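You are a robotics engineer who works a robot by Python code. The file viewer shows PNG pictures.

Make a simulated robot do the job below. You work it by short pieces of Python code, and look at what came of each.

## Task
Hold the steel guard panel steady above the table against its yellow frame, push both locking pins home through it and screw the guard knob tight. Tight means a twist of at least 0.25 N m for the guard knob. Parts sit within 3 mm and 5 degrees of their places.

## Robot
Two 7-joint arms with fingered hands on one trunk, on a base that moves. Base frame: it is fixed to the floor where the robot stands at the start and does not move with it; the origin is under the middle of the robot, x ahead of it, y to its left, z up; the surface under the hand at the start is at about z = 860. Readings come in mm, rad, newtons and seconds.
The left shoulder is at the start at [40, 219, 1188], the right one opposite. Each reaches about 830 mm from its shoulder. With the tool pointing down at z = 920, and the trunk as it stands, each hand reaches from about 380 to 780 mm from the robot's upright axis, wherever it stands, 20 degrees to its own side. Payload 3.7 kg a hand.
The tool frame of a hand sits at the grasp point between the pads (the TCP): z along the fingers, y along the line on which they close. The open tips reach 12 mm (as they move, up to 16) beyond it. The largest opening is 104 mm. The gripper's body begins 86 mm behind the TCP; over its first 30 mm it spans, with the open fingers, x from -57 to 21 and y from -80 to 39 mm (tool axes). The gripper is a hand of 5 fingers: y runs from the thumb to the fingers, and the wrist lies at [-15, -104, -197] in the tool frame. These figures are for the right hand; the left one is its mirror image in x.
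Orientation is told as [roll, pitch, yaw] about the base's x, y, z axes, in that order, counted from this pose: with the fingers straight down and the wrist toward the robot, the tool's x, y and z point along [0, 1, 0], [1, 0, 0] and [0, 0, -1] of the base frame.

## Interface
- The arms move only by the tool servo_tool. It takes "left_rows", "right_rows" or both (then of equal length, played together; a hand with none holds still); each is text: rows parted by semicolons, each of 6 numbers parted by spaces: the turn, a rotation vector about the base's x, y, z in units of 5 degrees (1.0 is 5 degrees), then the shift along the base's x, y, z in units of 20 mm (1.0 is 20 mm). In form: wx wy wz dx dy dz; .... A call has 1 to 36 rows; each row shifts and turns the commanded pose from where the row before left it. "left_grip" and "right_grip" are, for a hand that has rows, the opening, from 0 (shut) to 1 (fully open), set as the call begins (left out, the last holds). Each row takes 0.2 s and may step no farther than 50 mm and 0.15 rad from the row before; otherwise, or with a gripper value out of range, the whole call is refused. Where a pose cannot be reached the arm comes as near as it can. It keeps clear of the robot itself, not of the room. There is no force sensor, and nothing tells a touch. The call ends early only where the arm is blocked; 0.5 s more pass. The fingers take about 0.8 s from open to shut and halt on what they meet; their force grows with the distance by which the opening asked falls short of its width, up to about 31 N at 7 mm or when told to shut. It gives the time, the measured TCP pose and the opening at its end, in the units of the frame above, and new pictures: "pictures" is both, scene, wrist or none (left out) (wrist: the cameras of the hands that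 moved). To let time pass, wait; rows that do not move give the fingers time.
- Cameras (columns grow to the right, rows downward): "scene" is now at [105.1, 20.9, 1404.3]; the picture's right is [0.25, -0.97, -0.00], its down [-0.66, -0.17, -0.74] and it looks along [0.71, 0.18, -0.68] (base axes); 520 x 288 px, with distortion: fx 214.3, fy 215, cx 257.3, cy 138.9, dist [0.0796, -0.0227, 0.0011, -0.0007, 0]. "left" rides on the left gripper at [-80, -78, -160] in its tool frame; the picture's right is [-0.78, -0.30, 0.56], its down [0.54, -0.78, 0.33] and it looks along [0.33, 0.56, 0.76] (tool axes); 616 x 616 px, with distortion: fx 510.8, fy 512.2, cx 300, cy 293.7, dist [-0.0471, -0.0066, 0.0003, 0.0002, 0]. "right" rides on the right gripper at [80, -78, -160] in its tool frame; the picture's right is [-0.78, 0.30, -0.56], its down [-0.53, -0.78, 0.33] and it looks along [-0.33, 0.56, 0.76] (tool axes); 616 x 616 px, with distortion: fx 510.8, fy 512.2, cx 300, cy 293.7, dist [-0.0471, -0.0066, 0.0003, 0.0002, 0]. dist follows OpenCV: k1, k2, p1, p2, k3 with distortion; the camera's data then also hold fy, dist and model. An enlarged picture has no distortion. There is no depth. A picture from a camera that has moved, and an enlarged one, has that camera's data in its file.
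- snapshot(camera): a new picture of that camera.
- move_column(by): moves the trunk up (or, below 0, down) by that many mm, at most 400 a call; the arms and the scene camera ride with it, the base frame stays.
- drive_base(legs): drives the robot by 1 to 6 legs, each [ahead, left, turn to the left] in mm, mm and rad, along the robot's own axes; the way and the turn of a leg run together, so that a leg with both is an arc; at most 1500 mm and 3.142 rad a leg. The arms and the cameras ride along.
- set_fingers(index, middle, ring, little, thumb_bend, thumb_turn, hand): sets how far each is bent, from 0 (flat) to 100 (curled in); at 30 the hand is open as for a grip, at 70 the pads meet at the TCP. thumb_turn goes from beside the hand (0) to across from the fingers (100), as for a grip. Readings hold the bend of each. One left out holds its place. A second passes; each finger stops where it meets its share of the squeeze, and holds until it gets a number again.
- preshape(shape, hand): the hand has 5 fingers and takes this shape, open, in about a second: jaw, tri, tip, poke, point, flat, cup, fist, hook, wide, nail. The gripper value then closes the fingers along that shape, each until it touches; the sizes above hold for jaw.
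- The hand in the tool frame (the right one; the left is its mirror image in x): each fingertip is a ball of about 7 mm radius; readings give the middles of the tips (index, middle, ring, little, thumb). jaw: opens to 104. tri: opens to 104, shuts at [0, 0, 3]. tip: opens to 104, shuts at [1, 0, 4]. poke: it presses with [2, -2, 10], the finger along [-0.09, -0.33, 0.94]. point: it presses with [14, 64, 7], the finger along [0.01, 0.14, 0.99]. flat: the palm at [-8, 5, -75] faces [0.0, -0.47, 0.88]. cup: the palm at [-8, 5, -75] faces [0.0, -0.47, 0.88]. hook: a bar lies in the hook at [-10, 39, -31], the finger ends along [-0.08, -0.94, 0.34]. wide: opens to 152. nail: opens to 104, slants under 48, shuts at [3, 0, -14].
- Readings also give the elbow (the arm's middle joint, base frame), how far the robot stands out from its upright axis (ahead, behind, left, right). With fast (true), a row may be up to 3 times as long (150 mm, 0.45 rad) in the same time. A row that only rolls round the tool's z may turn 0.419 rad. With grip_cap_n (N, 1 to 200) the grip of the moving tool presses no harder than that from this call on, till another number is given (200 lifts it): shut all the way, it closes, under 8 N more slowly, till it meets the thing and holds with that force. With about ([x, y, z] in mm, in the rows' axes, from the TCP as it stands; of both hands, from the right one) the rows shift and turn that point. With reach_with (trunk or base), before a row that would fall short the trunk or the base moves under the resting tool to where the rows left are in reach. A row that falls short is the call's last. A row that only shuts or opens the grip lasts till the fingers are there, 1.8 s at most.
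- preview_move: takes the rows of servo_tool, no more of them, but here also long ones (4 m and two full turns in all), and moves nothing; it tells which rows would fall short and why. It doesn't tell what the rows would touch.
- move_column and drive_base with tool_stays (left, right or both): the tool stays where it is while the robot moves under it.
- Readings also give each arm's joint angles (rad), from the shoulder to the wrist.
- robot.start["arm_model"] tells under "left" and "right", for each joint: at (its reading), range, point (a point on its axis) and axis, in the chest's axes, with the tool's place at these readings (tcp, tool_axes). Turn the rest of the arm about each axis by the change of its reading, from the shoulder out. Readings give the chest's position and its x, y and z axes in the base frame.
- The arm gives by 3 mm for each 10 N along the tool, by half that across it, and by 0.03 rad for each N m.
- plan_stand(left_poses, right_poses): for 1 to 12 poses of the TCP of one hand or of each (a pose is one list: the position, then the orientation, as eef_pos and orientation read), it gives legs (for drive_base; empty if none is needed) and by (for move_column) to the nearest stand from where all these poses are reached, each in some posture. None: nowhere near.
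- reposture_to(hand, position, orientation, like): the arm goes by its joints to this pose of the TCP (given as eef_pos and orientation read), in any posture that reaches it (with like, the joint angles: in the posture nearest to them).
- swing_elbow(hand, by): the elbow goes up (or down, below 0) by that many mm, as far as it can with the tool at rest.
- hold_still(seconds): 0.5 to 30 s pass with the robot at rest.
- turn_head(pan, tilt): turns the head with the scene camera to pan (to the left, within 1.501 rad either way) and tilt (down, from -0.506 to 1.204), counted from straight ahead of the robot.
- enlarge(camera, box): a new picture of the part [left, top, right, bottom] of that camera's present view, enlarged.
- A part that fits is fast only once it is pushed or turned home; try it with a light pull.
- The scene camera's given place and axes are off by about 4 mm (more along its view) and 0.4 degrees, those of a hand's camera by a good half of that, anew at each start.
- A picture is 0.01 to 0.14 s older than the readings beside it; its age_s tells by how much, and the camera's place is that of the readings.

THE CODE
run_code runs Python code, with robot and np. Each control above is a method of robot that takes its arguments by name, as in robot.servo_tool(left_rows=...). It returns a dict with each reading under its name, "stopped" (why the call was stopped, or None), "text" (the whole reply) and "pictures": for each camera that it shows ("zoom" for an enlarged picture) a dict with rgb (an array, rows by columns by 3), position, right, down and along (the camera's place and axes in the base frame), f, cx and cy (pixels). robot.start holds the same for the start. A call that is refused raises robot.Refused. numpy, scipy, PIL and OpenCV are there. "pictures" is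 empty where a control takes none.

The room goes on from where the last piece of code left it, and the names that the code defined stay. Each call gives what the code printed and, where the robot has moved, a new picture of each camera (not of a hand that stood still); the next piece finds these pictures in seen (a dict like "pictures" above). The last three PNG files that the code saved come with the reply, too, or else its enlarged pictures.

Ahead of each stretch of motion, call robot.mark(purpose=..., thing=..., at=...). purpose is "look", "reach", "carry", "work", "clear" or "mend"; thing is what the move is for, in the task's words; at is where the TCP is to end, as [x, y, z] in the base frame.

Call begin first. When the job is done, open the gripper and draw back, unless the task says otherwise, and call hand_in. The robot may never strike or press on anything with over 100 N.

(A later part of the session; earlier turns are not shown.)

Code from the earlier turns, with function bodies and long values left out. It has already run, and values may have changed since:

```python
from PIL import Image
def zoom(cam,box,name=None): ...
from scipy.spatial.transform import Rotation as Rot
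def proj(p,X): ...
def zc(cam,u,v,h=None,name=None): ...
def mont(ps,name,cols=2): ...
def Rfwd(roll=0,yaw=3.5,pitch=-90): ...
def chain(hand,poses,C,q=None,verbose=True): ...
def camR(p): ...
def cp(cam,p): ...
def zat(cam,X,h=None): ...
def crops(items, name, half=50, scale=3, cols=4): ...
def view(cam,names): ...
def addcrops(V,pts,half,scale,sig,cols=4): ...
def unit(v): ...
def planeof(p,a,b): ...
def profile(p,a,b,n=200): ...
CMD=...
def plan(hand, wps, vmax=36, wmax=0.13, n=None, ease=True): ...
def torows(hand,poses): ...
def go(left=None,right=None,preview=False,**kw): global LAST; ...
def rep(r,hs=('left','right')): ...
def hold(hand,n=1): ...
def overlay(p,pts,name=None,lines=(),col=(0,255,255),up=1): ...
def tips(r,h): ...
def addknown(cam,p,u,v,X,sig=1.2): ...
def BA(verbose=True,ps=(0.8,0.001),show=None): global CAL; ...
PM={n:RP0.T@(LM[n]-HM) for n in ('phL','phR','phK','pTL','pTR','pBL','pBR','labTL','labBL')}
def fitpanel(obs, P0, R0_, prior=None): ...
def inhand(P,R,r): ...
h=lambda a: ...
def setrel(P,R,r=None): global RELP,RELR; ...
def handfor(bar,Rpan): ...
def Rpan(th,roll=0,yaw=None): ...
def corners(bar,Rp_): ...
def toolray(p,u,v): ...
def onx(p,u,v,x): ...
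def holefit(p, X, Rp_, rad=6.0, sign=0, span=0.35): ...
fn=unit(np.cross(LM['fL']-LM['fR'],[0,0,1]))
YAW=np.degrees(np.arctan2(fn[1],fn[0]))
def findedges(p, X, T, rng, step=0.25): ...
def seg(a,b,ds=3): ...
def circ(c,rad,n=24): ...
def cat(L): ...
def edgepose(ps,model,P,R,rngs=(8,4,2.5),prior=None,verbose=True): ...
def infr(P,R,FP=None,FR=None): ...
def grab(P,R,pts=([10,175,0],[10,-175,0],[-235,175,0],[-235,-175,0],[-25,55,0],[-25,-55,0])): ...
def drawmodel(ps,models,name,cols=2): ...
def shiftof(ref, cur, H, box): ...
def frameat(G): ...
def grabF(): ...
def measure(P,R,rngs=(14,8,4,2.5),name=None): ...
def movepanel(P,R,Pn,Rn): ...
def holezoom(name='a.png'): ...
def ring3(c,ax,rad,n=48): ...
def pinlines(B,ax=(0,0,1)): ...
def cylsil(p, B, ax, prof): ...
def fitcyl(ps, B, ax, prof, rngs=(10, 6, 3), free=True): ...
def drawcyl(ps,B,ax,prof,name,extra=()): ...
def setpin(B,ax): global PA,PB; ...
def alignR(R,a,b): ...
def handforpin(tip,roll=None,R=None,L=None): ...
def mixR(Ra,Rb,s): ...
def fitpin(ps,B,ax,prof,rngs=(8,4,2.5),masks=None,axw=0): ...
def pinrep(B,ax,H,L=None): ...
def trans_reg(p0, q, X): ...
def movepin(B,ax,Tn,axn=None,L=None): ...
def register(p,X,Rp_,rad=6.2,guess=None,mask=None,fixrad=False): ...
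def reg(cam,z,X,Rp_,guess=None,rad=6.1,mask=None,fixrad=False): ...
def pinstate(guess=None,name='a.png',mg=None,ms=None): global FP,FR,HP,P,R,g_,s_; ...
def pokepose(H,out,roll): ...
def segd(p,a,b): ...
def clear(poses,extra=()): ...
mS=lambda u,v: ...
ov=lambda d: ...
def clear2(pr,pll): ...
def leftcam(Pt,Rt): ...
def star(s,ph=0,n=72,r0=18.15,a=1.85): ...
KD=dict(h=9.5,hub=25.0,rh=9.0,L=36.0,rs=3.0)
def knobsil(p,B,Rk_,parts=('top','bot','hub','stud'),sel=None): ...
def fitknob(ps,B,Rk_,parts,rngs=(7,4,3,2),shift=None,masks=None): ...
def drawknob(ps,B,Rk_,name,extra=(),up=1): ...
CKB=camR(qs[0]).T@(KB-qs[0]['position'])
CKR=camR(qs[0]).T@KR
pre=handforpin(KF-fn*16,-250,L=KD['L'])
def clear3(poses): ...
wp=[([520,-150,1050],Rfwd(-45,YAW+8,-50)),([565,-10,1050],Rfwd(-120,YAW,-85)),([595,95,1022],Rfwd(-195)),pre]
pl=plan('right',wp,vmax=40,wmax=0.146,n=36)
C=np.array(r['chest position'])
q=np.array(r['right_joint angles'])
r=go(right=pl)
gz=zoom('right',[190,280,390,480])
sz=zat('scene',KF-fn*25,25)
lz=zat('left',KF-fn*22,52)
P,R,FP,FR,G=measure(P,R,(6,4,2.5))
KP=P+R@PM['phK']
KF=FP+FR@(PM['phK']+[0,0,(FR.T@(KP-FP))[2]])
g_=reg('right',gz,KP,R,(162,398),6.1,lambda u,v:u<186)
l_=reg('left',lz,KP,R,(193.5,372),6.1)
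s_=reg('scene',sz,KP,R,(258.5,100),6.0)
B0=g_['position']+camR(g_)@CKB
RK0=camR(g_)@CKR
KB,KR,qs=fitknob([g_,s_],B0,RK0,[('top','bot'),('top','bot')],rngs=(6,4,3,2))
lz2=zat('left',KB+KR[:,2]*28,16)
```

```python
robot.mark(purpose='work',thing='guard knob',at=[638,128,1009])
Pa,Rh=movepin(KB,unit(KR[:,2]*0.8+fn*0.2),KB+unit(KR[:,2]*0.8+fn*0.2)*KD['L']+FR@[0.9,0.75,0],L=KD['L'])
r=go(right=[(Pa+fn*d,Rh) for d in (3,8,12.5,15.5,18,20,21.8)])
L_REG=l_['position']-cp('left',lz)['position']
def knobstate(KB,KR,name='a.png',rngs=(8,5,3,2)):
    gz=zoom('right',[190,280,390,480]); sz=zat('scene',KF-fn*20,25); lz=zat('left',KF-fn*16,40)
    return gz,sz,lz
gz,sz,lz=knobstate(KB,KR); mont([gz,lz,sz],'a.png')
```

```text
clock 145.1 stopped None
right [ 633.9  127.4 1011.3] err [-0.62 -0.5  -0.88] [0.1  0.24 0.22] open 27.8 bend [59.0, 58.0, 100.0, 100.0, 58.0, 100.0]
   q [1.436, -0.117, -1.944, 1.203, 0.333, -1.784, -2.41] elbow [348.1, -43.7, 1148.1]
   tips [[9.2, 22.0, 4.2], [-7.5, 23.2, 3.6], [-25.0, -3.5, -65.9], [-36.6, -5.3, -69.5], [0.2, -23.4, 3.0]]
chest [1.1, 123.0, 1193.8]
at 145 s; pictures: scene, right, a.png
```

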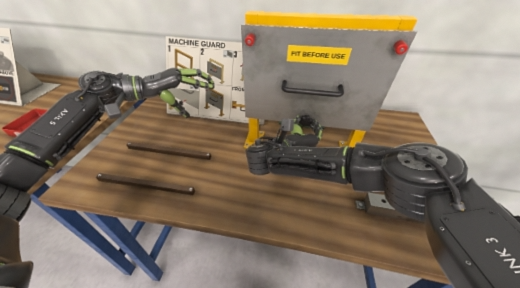

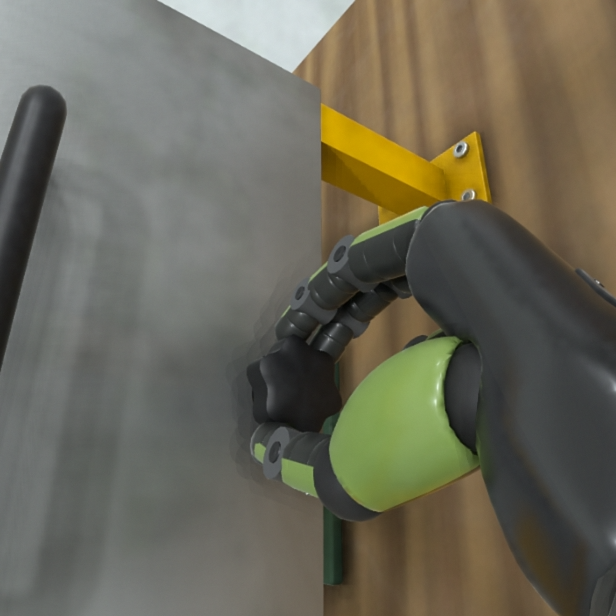

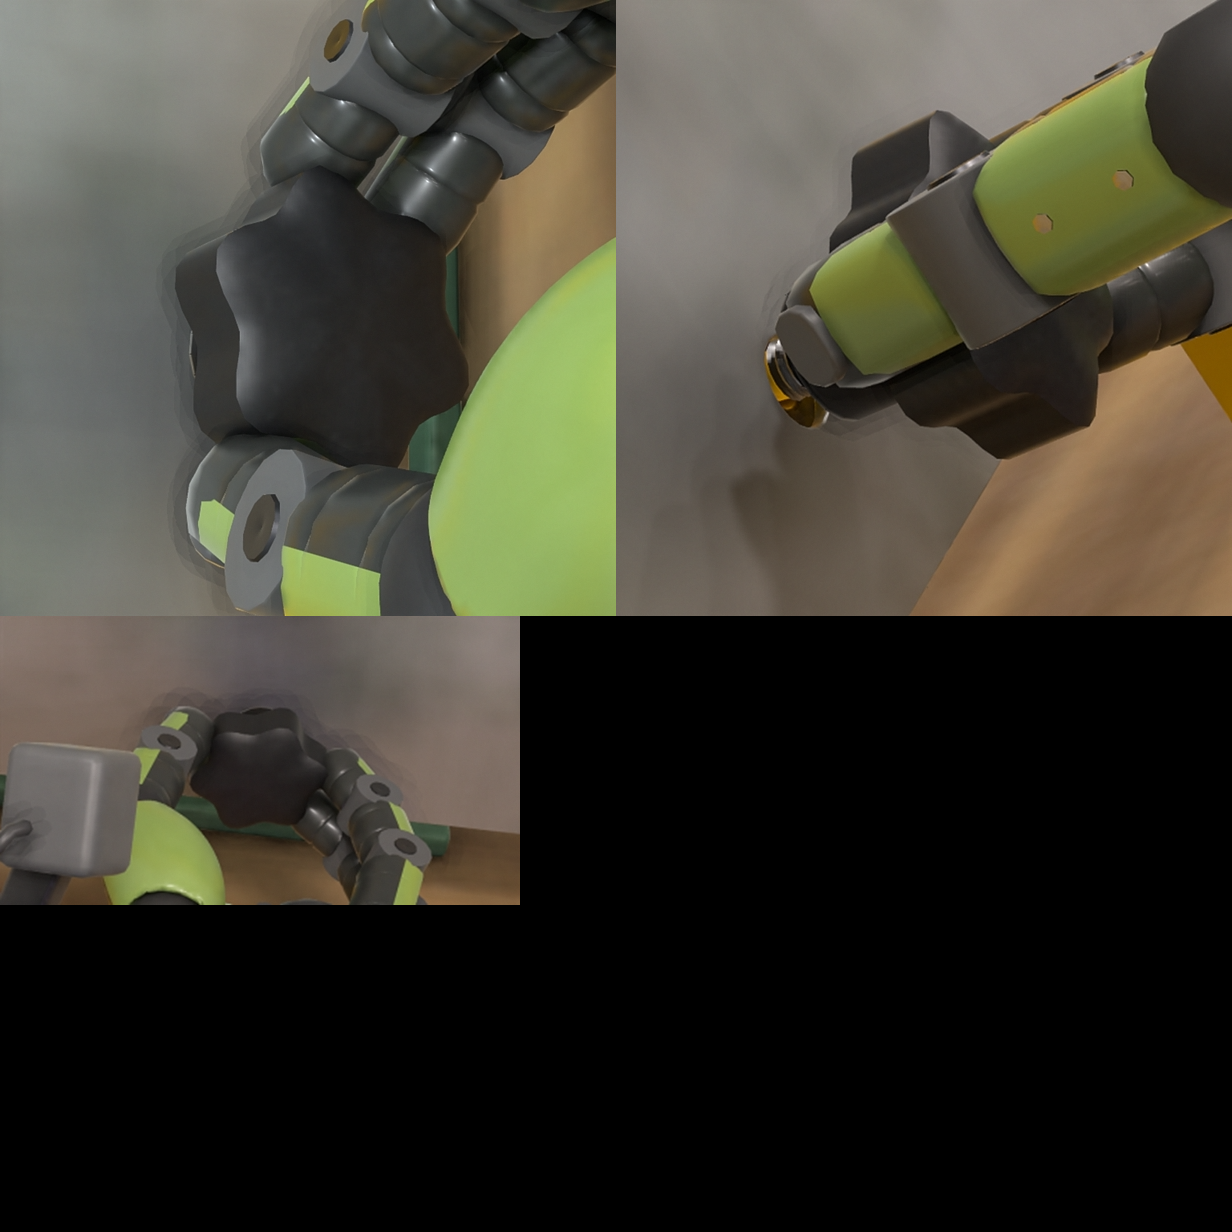

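```python
PREF,RREF=P.copy(),R.copy()
def regpanel(cam):
    p0=cp(cam,robot.snapshot(camera=cam)['pictures'][cam])
    pts={'scene':([24,175,0],[24,-175,0],[-235,175,0],[-235,-175,0],[-25,55,0],[-25,-55,0]),'left':([10,185,0],[-240,185,0],[-245,90,0],[-240,-185,0],[-30,70,0],[-30,-70,0],[-100,195,0],[-100,-195,0])}[cam]
    G=[cp(cam,zc(cam,*proj(p0,PREF+RREF@np.array(X,float))[0])) for X in pts]
    P1,R1=edgepose(G,PMOD2,PREF,RREF,(10,6,4,2.5),verbose=False); D=RREF@R1.T
    def fix(z):
        q=cp(cam,z); q['position']=PREF+D@(q['position']-P1)
        for k in ('right','down','along'): q[k]=D@q[k]
        return q
    return fix
PMOD2=cat([seg([30,-192,0],[30,192,0]),seg([-250,-192,0],[-250,192,0]),seg([27,195,0],[-247,195,0]),seg([27,-195,0],[-247,-195,0]),
          seg([-10,-73,0],[-10,73,0]),seg([-50,-73,0],[-50,73,0]),seg([-12,75,0],[-48,75,0],2),seg([-12,-75,0],[-48,-75,0],2)])
fl=regpanel('left'); fs=regpanel('scene')
l_=fl(lz); s_=fs(sz)
q_=register(l_,KP,R,5.85,None,lambda u,v:u<162 or v>410,True)
LSH=np.array([q_['cx']-l_['cx'],q_['cy']-l_['cy']])/l_['f']
def lfix(z):
    q=fl(z); q['cx']+=LSH[0]*q['f']; q['cy']+=LSH[1]*q['f']; return q
l_=lfix(lz); g_=cp('right',gz)
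B0=KF-fn*(KD['L']-4.2); KR0=alignR(KR,KR[:,2],fn)
d=KB+fn*20-(g_['position']+camR(g_)@CKB); g_['position']=g_['position']+(B0-(g_['position']+camR(g_)@CKB))
KB,KR,qs=fitknob([l_,s_,g_],B0,KR0,[('top','bot'),('top','bot'),('top','bot')],rngs=(8,5,3,2),shift=[30,30,0.3]); pinrep(KB,KR[:,2],KF,KD['L']); print('top',FR.T@(KB-KF))
drawknob(qs,KB,KR,'a.png',[ring3(KP,fn,5.85)])
```

```text
reg shift mm 0.48 -0.26 rad 5.69 n 36
n [66, 99, 91] median 0.47 shift mm [[-0.01, -0.0], [0.0, 0.01], [-0.28, 0.47]]
tip rel hole (up,left,out) [ 0.54 -0.23 -3.43] axis lean (up,left) deg [ 0.84 -0.78]
top [ 0.06  0.21 29.06]
at 145 s; pictures: a.png
```

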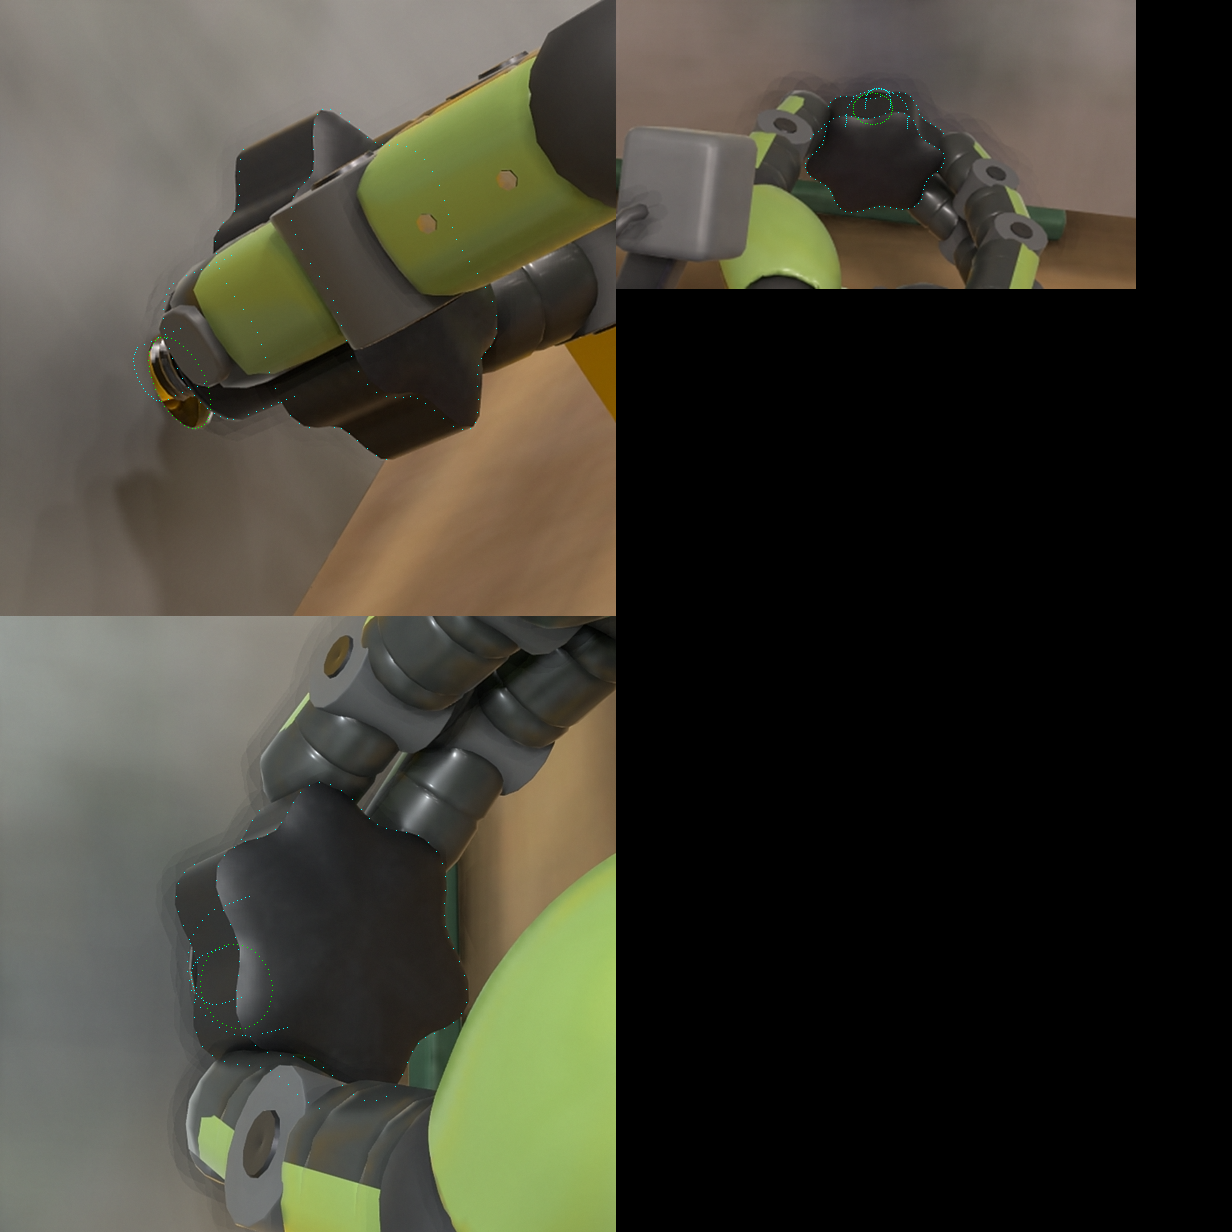

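```python
def rollof(R): 
    y=R[:,1]; a=np.degrees(np.arctan2(-(y@FR[:,1]),y[2])); return a-360 if a>20 else a
def turn(deg,n,adv=0,shift=(0,0,0),off=(0.3,-0.3,0),ease=True,axis=None):
    Ph,Rh=CMD['right']; c=Ph+Rh@np.array(off); w=np.ones(n)
    if ease and n>=5: w[0]=w[-1]=0.5
    out=[]
    for s in np.cumsum(w)/w.sum():
        D=Rot.from_rotvec((fn if axis is None else axis)*np.radians(deg)*s).as_matrix(); out.append((c+D@(Ph-c)+fn*adv*s+FR@np.array(shift,float)*s,D@Rh))
    return out
print(rollof(CMD['right'][1]))
pl=turn(168,21,0.8); clear3(pl); go(right=pl,preview=True)
```

```text
-249.99852689600507
table [ 92.  94.  95.  97.  99. 101. 103. 106. 108. 110. 113. 115. 117. 119.
 107.  91.  76.  61.  48.  36.  31.] 
plane [-11. -11. -11. -11. -11. -11. -11. -11. -11. -11. -11. -11. -11. -11.
 -11. -11. -11. -11. -11. -11. -11.] 
holder 52.0 handle 50.0
21 rows; every row is in reach
right fingertips at the last pose, as now bent (base frame): [[638.0, 151.0, 1007.0], [637.0, 149.0, 1024.0], [571.0, 116.0, 1036.0], [566.0, 113.0, 1048.0], [640.0, 105.0, 1009.0]]
at 145 s; pictures: scene
```

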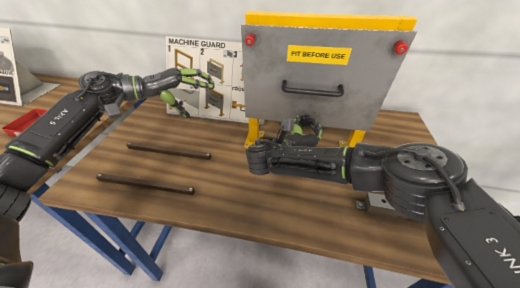

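```python
r=go(right=turn(172,22,0.8))
def knobmeas(dturn=0,dadv=0,name='a.png',use=('left','scene','right'),rngs=(8,5,3,2)):
    global KB,KR,fl,ZK
    gz,sz,lz=knobstate(KB,KR); ZK=(gz,sz,lz); fl=regpanel('left'); fs=regpanel('scene')
    B0=KF+fn*((KB-KF)@fn+dadv); R0k=Rot.from_rotvec(fn*np.radians(dturn)).as_matrix()@alignR(KR,KR[:,2],fn)
    g_=cp('right',gz); g0=g_['position'].copy()
    # rough place of the hand camera from the star's outline
    b,_,_=fitknob([g_],g_['position']+camR(g_)@CKB,R0k,[('top','bot')],rngs=(14,8,4,2))
    g_['position']=g0+(B0-b); inc=camR(g_).T@(b-g0)
    ps={'left':lfix(lz),'scene':fs(sz),'right':g_}
    KB,KR,qs=fitknob([ps[k] for k in use],B0,R0k,[('top','bot')]*len(use),rngs=rngs,shift=[0.3 if k=='right' else 30 for k in use])
    ph=np.degrees(np.arctan2(KR[:,0]@-FR[:,1],KR[:,0]@FR[:,0]))
    print('top (up,left,out)',FR.T@(KB-KF),'lean',np.degrees(FR.T@KR[:,2])[:2],'phase cw',round(ph,1),'in cam',inc-CKB)
    drawknob(qs,KB,KR,name,[ring3(KP,fn,5.85)]); return ph
print('phase before',np.degrees(np.arctan2(KR[:,0]@-FR[:,1],KR[:,0]@FR[:,0])))
ph=knobmeas(172,0.6)
```

```text
clock 149.7 stopped None
right [ 634.1  127.8 1008. ] err [-1.19 -0.56 -4.92] [-0.85  0.36 -0.07] open 27.3 bend [59.0, 59.0, 100.0, 100.0, 58.0, 100.0]
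   q [0.564, 0.265, -0.7, 1.588, 0.506, -0.161, -1.36] elbow [216.1, -170.7, 938.8]
   tips [[10.9, 21.0, 4.6], [-7.7, 21.7, 3.7], [-25.0, -3.5, -65.9], [-36.6, -5.3, -69.5], [0.9, -22.5, 2.8]]
chest [2.9, 120.3, 1191.2]
phase before 136.15750251963988
n [85] median 0.37 shift mm [[0.0, 0.0]]
n [52, 72, 77] median 0.56 shift mm [[-0.0, 0.0], [0.0, 0.76], [0.22, -0.3]]
top (up,left,out) [-0.1  -0.34 28.32] lean [-0.23  0.54] phase cw -53.0 in cam [-0.29  0.19 -0.69]
at 150 s; pictures: scene, right, a.png
```

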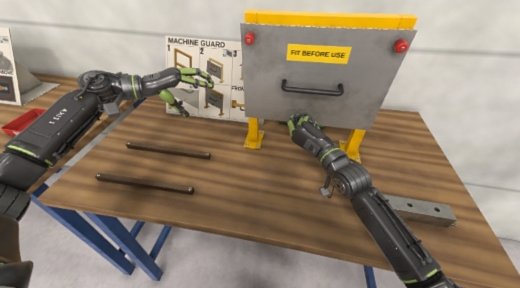

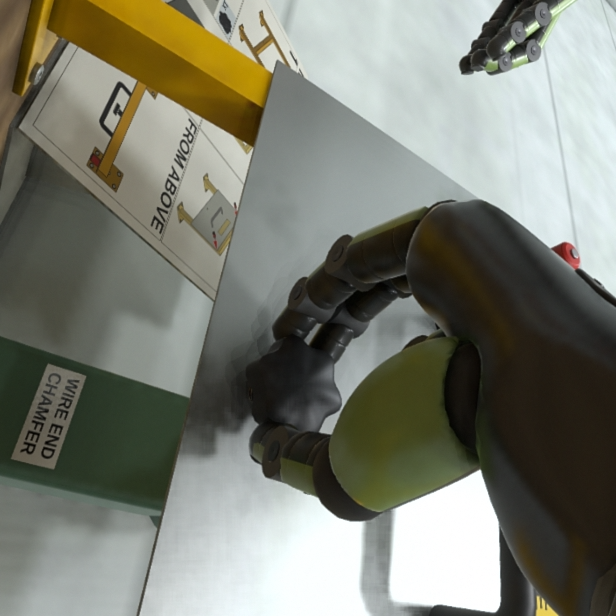

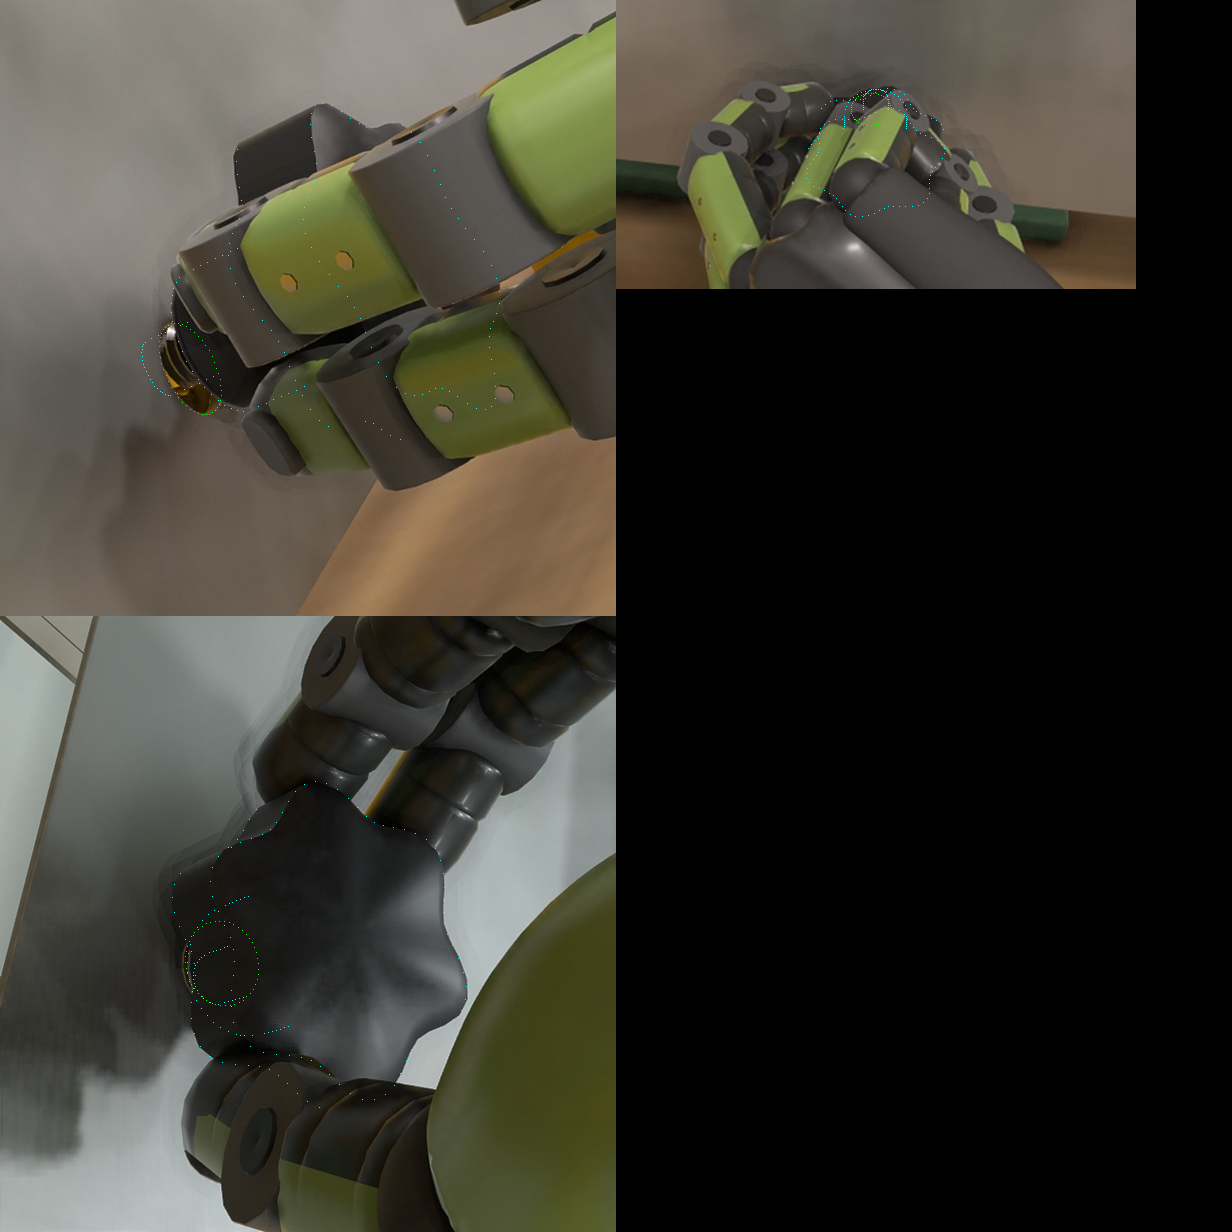

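```python
Ph,Rh=CMD['right']
r=go(right=[(Ph-fn*d+FR@[-d*0.5,0,0],Rh) for d in (2.5,5)])
ph=knobmeas(0,0,use=('left','right'))
```

```text
clock 150.4 stopped None
right [ 633.7  126.7 1009.5] err [ 3.4  -1.34 -0.92] [-0.43  0.05 -0.03] open 26.3 bend [59.0, 58.0, 100.0, 100.0, 58.0, 100.0]
   q [0.559, 0.272, -0.703, 1.593, 0.51, -0.148, -1.358] elbow [214.4, -171.5, 936.7]
   tips [[9.8, 22.0, 4.2], [-8.5, 23.5, 4.4], [-25.0, -3.5, -65.9], [-36.6, -5.3, -69.5], [0.9, -22.5, 2.8]]
chest [4.9, 121.7, 1192.2]
n [81] median 0.37 shift mm [[0.0, 0.0]]
n [41, 82] median 0.49 shift mm [[-0.0, 0.0], [-0.24, 0.24]]
top (up,left,out) [ 0.12  0.42 28.2 ] lean [ 1.4  -0.09] phase cw -52.2 in cam [-0.45  0.42  0.38]
at 150 s; pictures: scene, a.png
```

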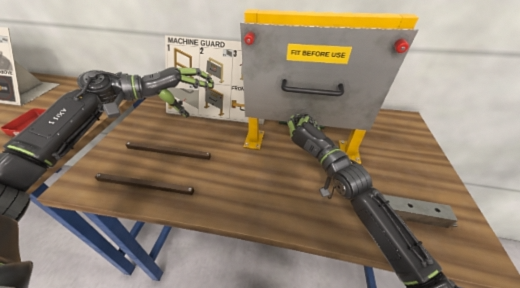

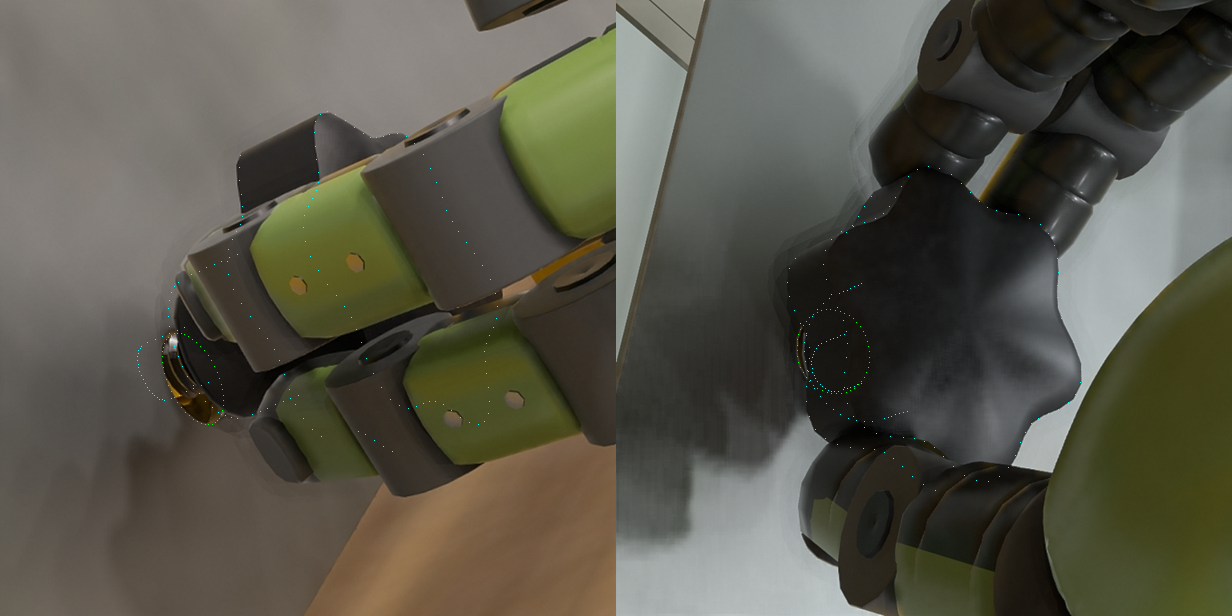

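```python
Ph,Rh=CMD['right']; print(Ph,rollof(Rh))
CEN=np.array([Ph[0],128.0,1011.3]); CEN=CEN+fn*2.4; TOP0=28.25
def kpose(roll,top,push=0):
    Rk_=Rfwd(roll,YAW); return CEN+fn*(TOP0-top+push)+np.array([0,0,0.9])*np.cos(np.radians(roll+258)),Rk_
def rolls(a,b,n,top0,top1,push=0):
    w=np.ones(n); 
    if n>=6: w[0]=w[-1]=0.4; w[1]=w[-2]=0.8
    return [kpose(a+(b-a)*s,top0+(top1-top0)*s,push) for s in np.cumsum(w)/w.sum()]
pl=[kpose(-78,28.25)]+rolls(-78,-258,12,28.25,28.25)
try: go(right=pl,preview=True)
except Exception as e: print(e)
print(torows('right',pl))
```

```text
[ 630.3   128.04 1010.42] -78.00035417369722
13 rows; every row is in reach
right fingertips at the last pose, as now bent (base frame): [[638.0, 104.0, 1017.0], [638.0, 107.0, 999.0], [567.0, 132.0, 988.0], [562.0, 136.0, 977.0], [634.0, 150.0, 1018.0]]
-0.00752 0.11844 -0.03946 0.11976 0.00567 -0.00087; -1.38184 -0.08756 -0.00000 0.00000 0.00000 0.00033; -2.76369 -0.17512 0.00000 0.00000 0.00000 0.00260; -3.45461 -0.21890 0.00000 0.00000 0.00000 0.00665; -3.45461 -0.21890 -0.00000 0.00000 0.00000 0.00986; -3.45461 -0.21890 0.00000 0.00000 0.00000 0.01218; -3.45461 -0.21890 -0.00000 0.00000 0.00000 0.01339; -3.45461 -0.21890 -0.00000 0.00000 0.00000 0.01339; -3.45461 -0.21890 0.00000 0.00000 0.00000 0.01218; -3.45461 -0.21890 -0.00000 0.00000 0.00000 0.00986; -3.45461 -0.21890 0.00000 0.00000 0.00000 0.00665; -2.76369 -0.17512 0.00000 0.00000 0.00000 0.00260; -1.38184 -0.08756 0.00000 0.00000 0.00000 0.00033
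at 150 s; pictures: scene
```

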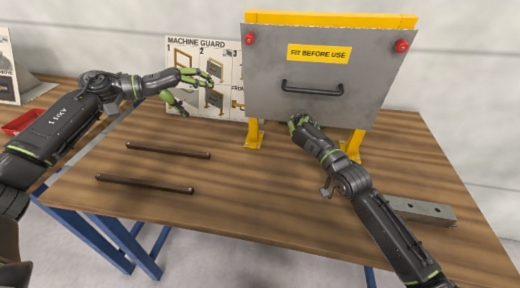

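```python
pl=[kpose(-78,28.25)]*2+rolls(-78,-258,12,28.25,28.25)
r=go(right=pl,right_grip=0.54)
ph=knobmeas(0,0)
```

```text
clock 154.2 stopped None
right [ 632.6  125.9 1012.1] err [-0.1  -2.25 -0.1 ] [ 0.19  0.17 -0.05] open 56.6 bend [48.0, 48.0, 95.0, 96.0, 49.0, 100.0]
   q [1.239, -0.084, -1.702, 1.182, -0.073, -1.85, -2.707] elbow [336.6, -54.7, 1090.7]
   tips [[9.5, 34.1, 4.3], [-9.0, 34.8, 4.5], [-25.6, -8.0, -56.0], [-36.9, -7.3, -62.2], [0.3, -36.3, 3.2]]
chest [2.7, 122.2, 1194.4]
n [102] median 0.27 shift mm [[0.0, 0.0]]
n [64, 101, 102] median 0.46 shift mm [[-0.0, -0.0], [-0.0, 0.01], [-0.08, -0.12]]
top (up,left,out) [ 0.03  0.2  28.41] lean [0.65 0.14] phase cw -51.5 in cam [0.11 1.61 0.77]
at 154 s; pictures: scene, right, a.png
```

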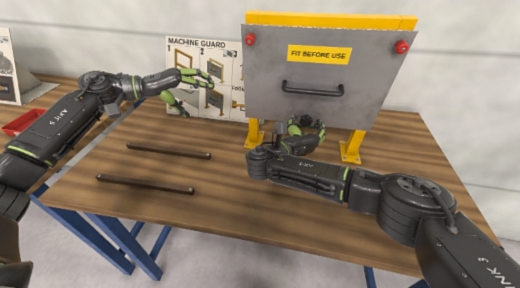

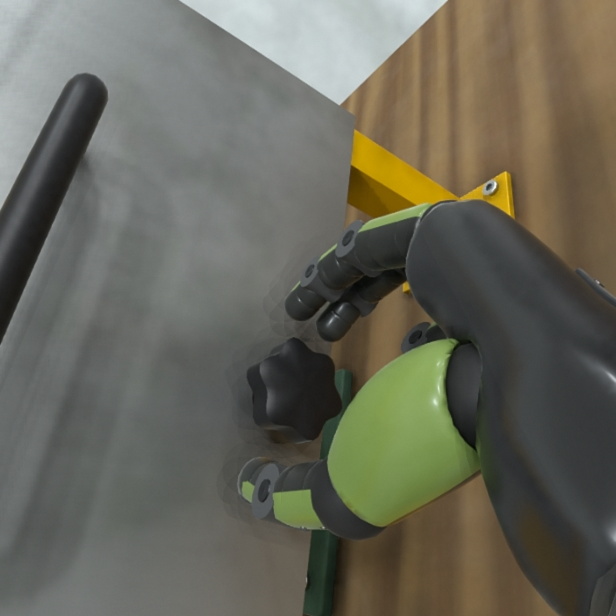

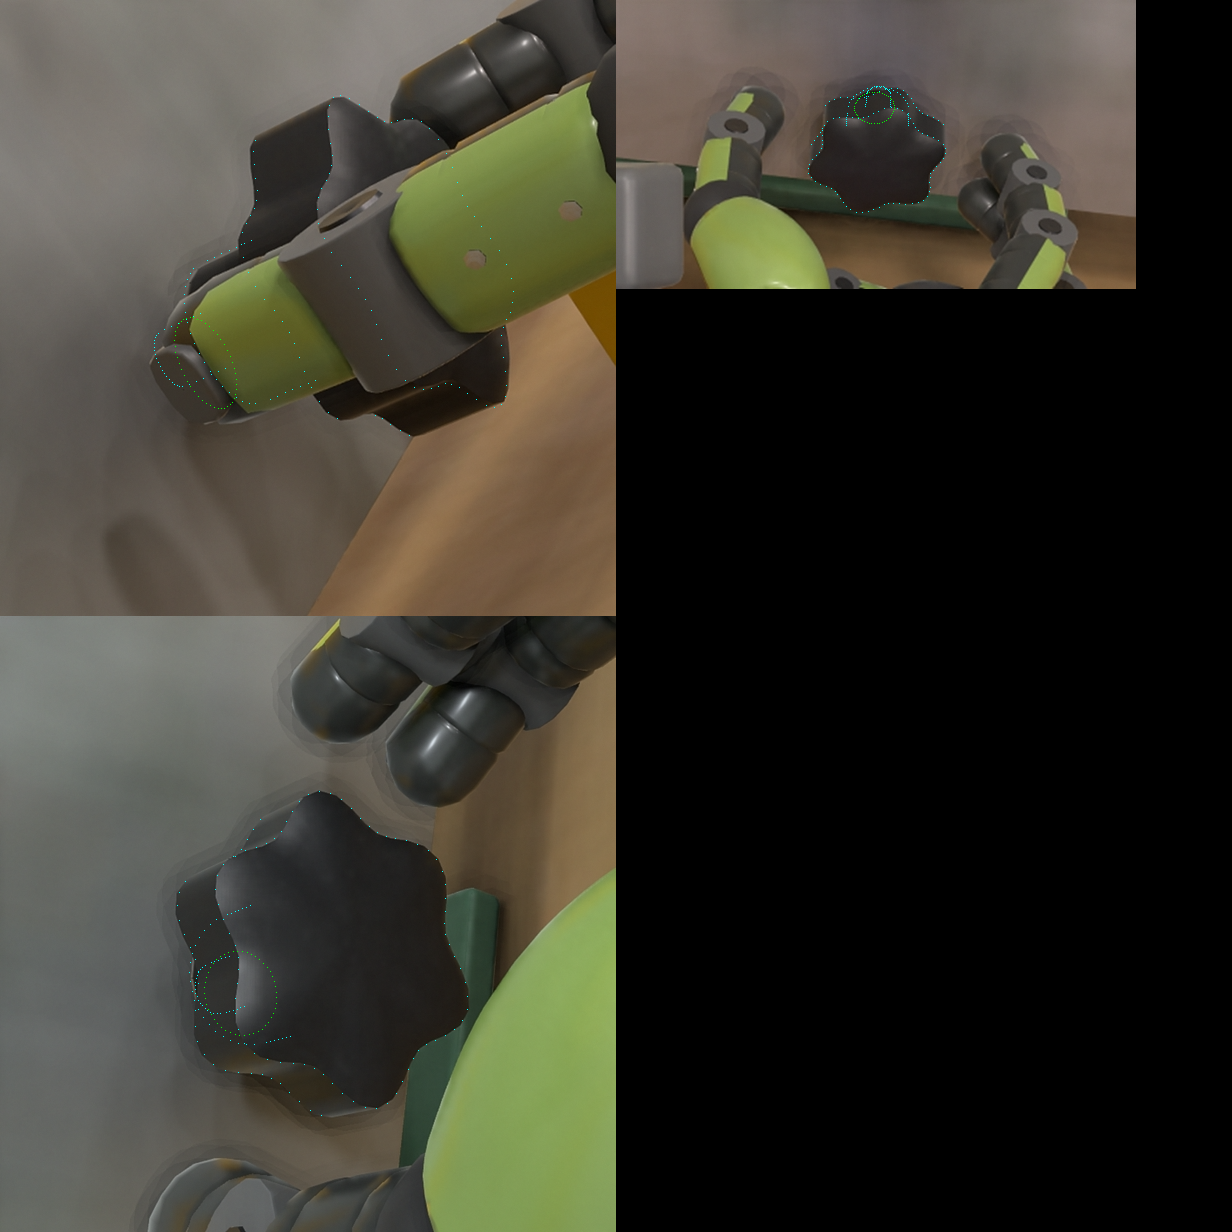

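```python
import inspect
top=28.4
robot.mark(purpose='work',thing='guard knob',at=[float(x) for x in kpose(-78,top-0.65)[0]])
r=go(right=[kpose(-258,top)]*3+rolls(-258,-78,12,top,top-0.65),right_grip=0.2)
ph=knobmeas(175,0.65,use=('left','right'))
```

```text
clock 158.3 stopped None
right [ 634.4  127.7 1008.7] err [ 1.2  -0.48 -1.7 ] [-0.1   0.21  0.27] open 26.6 bend [60.0, 59.0, 100.0, 100.0, 57.0, 100.0]
   q [0.515, 0.216, -0.62, 1.588, 0.78, -0.197, -1.689] elbow [208.0, -155.1, 929.6]
   tips [[9.7, 19.9, 3.8], [-8.9, 22.0, 3.9], [-25.6, -3.4, -65.4], [-36.8, -5.4, -70.8], [-0.5, -22.6, 1.6]]
chest [3.5, 121.9, 1193.9]
n [81] median 0.31 shift mm [[0.0, 0.0]]
n [43, 79] median 0.5 shift mm [[-0.0, 0.0], [-0.7, 1.1]]
top (up,left,out) [ 0.35  1.19 28.01] lean [1.28 0.9 ] phase cw 126.3 in cam [0.4  1.78 0.52]
at 158 s; pictures: scene, right, a.png
```

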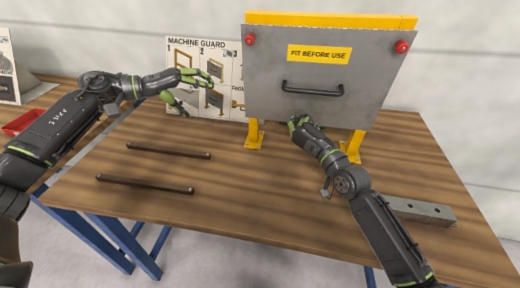

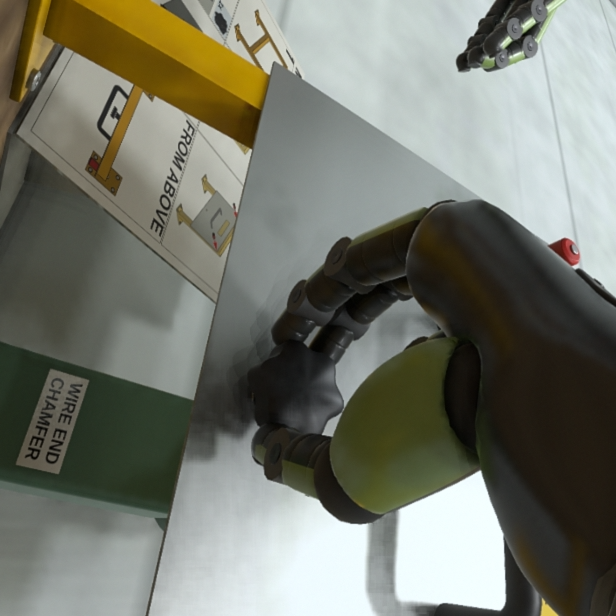

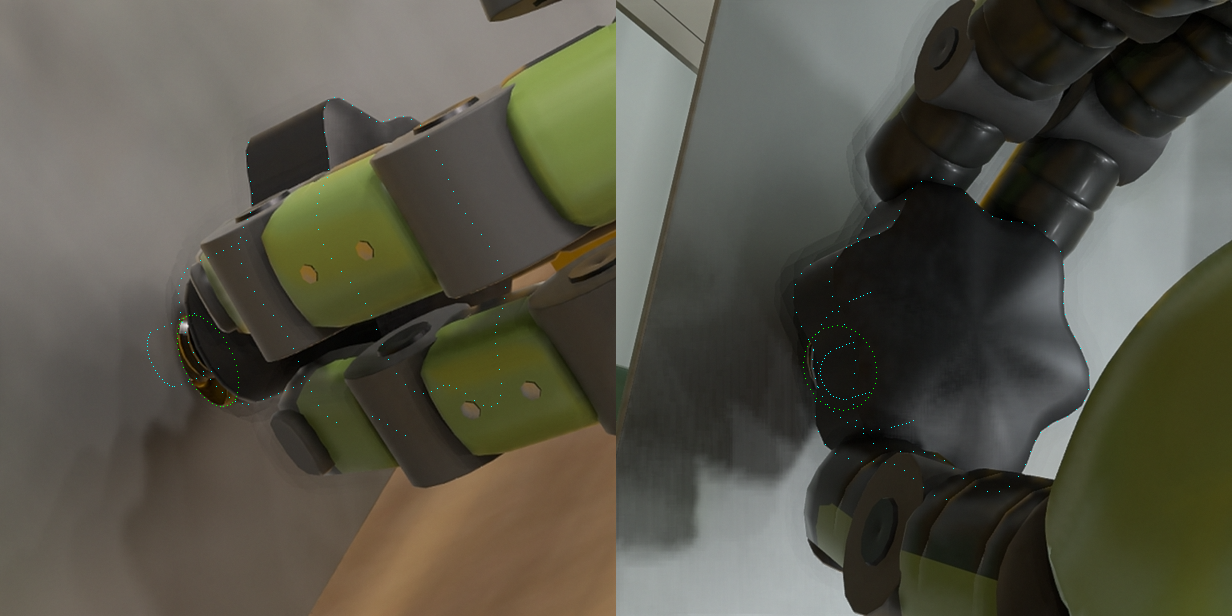

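```python
top=27.75
robot.mark(purpose='work',thing='guard knob',at=[float(x) for x in kpose(-258,top)[0]])
r=go(right=[kpose(-78,top)]*2+rolls(-78,-258,12,top,top),right_grip=0.54)
ph=knobmeas(0,0)
```

```text
clock 162.4 stopped None
right [ 632.8  128.1 1012. ] err [-0.4  -0.08 -0.2 ] [-0.32  0.14 -0.22] open 56.2 bend [48.0, 48.0, 95.0, 96.0, 48.0, 100.0]
   q [1.248, -0.086, -1.712, 1.183, -0.063, -1.855, -2.707] elbow [337.1, -54.7, 1089.4]
   tips [[9.2, 35.0, 3.3], [-8.9, 34.9, 3.8], [-25.0, -7.1, -56.3], [-36.4, -7.8, -61.8], [-0.5, -35.8, 3.7]]
chest [4.1, 122.0, 1192.6]
n [103] median 0.31 shift mm [[0.0, 0.0]]
n [64, 101, 103] median 0.42 shift mm [[-0.01, -0.0], [0.0, 0.01], [0.13, -0.14]]
top (up,left,out) [-0.05  0.11 27.75] lean [0.45 0.08] phase cw 126.6 in cam [0.37 2.7  1.55]
at 162 s; pictures: scene, right, a.png
```

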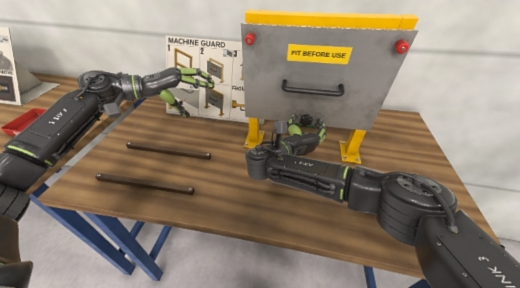

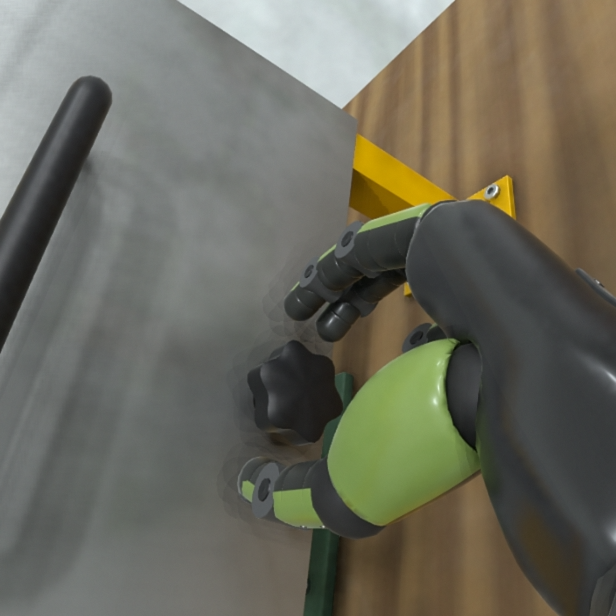

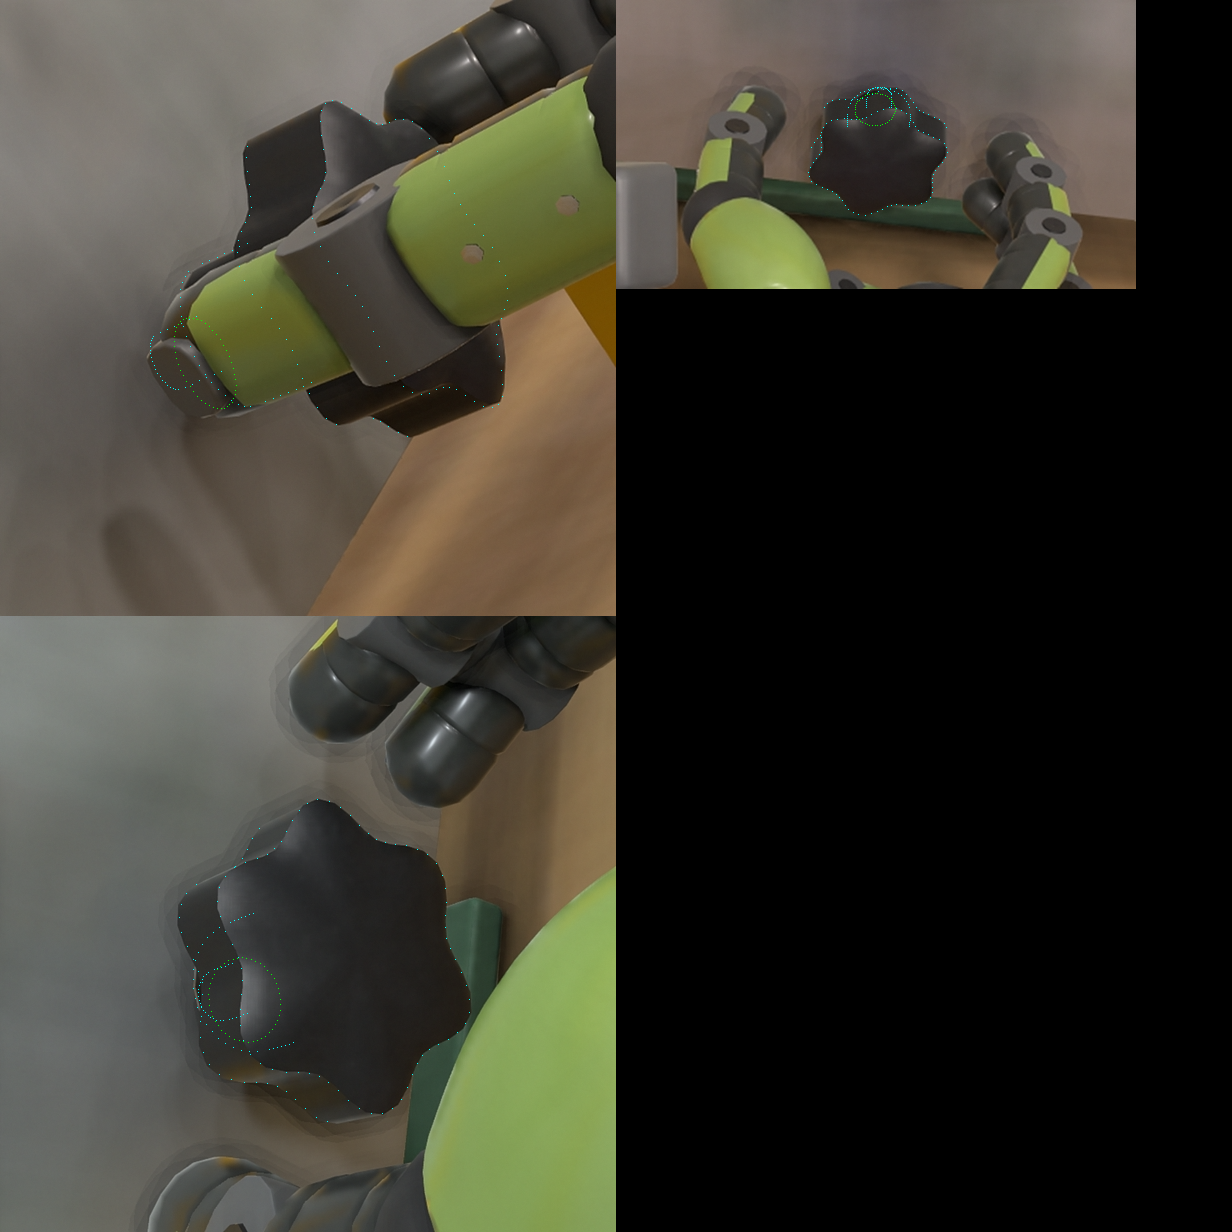

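```python
def stroke(top,name):
    global ph
    robot.mark(purpose='work',thing='guard knob',at=[float(x) for x in kpose(-78,top-0.65)[0]])
    r=go(right=[kpose(-258,top)]*3+rolls(-258,-78,12,top,top-0.65),right_grip=0.2)
    p0=ph; ph=knobmeas(178,0.65,name=name,use=('left','right'))
    lag=((p0+180-ph+30)%60)-30
    print('lag',round(lag,1)); return lag,r
def back(top,name):
    global ph
    robot.mark(purpose='work',thing='guard knob',at=[float(x) for x in kpose(-258,top)[0]])
    r=go(right=[kpose(-78,top)]*2+rolls(-78,-258,12,top,top),right_grip=0.54)
    ph=knobmeas(0,0,name=name)
    return float((FR.T@(KB-KF))[2])
top=27.75
for i in range(2):
    lag,r=stroke(top,'a.png')
    if abs(lag)>6 or r['stopped']: break
    top=back(top-0.65,'b.png'); print('TOP',top)
```

```text
clock 166.5 stopped None
right [ 633.5  129.  1008.2] err [-0.35  0.78 -2.2 ] [ 0.07  0.39 -0.15] open 27.3 bend [60.0, 59.0, 100.0, 100.0, 57.0, 100.0]
   q [0.52, 0.218, -0.63, 1.592, 0.7, -0.194, -1.6] elbow [208.0, -154.4, 928.9]
   tips [[8.6, 19.7, 4.0], [-8.4, 22.2, 4.1], [-24.2, -4.8, -66.5], [-37.0, -6.3, -70.7], [1.4, -23.8, 2.5]]
chest [4.9, 123.0, 1192.6]
n [82] median 0.31 shift mm [[0.0, 0.0]]
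n [39, 80] median 0.29 shift mm [[0.0, 0.0], [0.82, -1.24]]
top (up,left,out) [-0.4  -1.29 26.61] lean [-0.2   0.13] phase cw -53.7 in cam [-0.03  2.6   0.28]
lag 0.3
clock 170.6 stopped None
right [ 634.1  126.7 1013.3] err [ 0.25 -1.52  1.1 ] [-0.04  0.27 -0.03] open 56.0 bend [48.0, 48.0, 95.0, 96.0, 49.0, 100.0]
   q [1.246, -0.086, -1.709, 1.176, -0.065, -1.85, -2.705] elbow [335.9, -53.0, 1089.5]
   tips [[8.1, 34.6, 3.2], [-8.9, 35.2, 4.3], [-24.8, -7.1, -55.0], [-35.3, -7.2, -60.4], [-0.1, -36.3, 2.5]]
chest [3.8, 122.8, 1193.8]
n [102] median 0.27 shift mm [[0.0, 0.0]]
n [66, 101, 102] median 0.45 shift mm [[-0.0, -0.0], [-0.0, 0.01], [-0.28, -0.09]]
top (up,left,out) [-0.01  0.24 27.14] lean [0.79 0.02] phase cw -52.7 in cam [0.36 2.19 1.1 ]
TOP 27.13780676791604
clock 174.6 stopped None
right [ 635.3  128.2 1008.8] err [ 0.84 -0.06 -1.6 ] [0.08 0.22 0.27] open 26.5 bend [60.0, 59.0, 100.0, 100.0, 57.0, 100.0]
   q [0.531, 0.23, -0.644, 1.581, 0.747, -0.178, -1.634] elbow [211.4, -160.8, 933.4]
   tips [[10.5, 20.1, 4.3], [-7.5, 21.4, 4.1], [-25.6, -4.3, -66.2], [-36.9, -6.3, -69.9], [1.0, -23.4, 2.8]]
chest [3.3, 122.1, 1192.6]
n [77] median 0.31 shift mm [[0.0, 0.0]]
n [44, 77] median 0.39 shift mm [[-0.0, 0.0], [0.49, -0.87]]
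top (up,left,out) [-0.28 -0.99 25.91] lean [0.58 0.8 ] phase cw 126.0 in cam [0.15 2.04 1.36]
lag 1.3
clock 178.7 stopped None
right [ 635.5  127.2 1011.9] err [ 1.04 -1.06 -0.3 ] [-0.21  0.14  0.12] open 56.4 bend [48.0, 48.0, 95.0, 96.0, 48.0, 100.0]
   q [1.25, -0.084, -1.719, 1.175, -0.059, -1.843, -2.698] elbow [336.2, -49.6, 1092.9]
   tips [[9.4, 34.9, 4.0], [-8.5, 34.9, 3.7], [-24.4, -7.5, -56.9], [-36.5, -8.1, -62.7], [-0.3, -37.0, 3.8]]
chest [3.2, 122.6, 1193.7]
n [103] median 0.29 shift mm [[0.0, 0.0]]
n [65, 100, 103] median 0.46 shift mm [[-0.0, -0.0], [-0.0, 0.0], [-0.33, 0.01]]
top (up,left,out) [-0.05  0.13 26.46] lean [0.69 0.04] phase cw 126.5 in cam [ 0.18  2.29 -0.03]
TOP 26.463667454623522
at 179 s; pictures: scene, a.png, b.png
```

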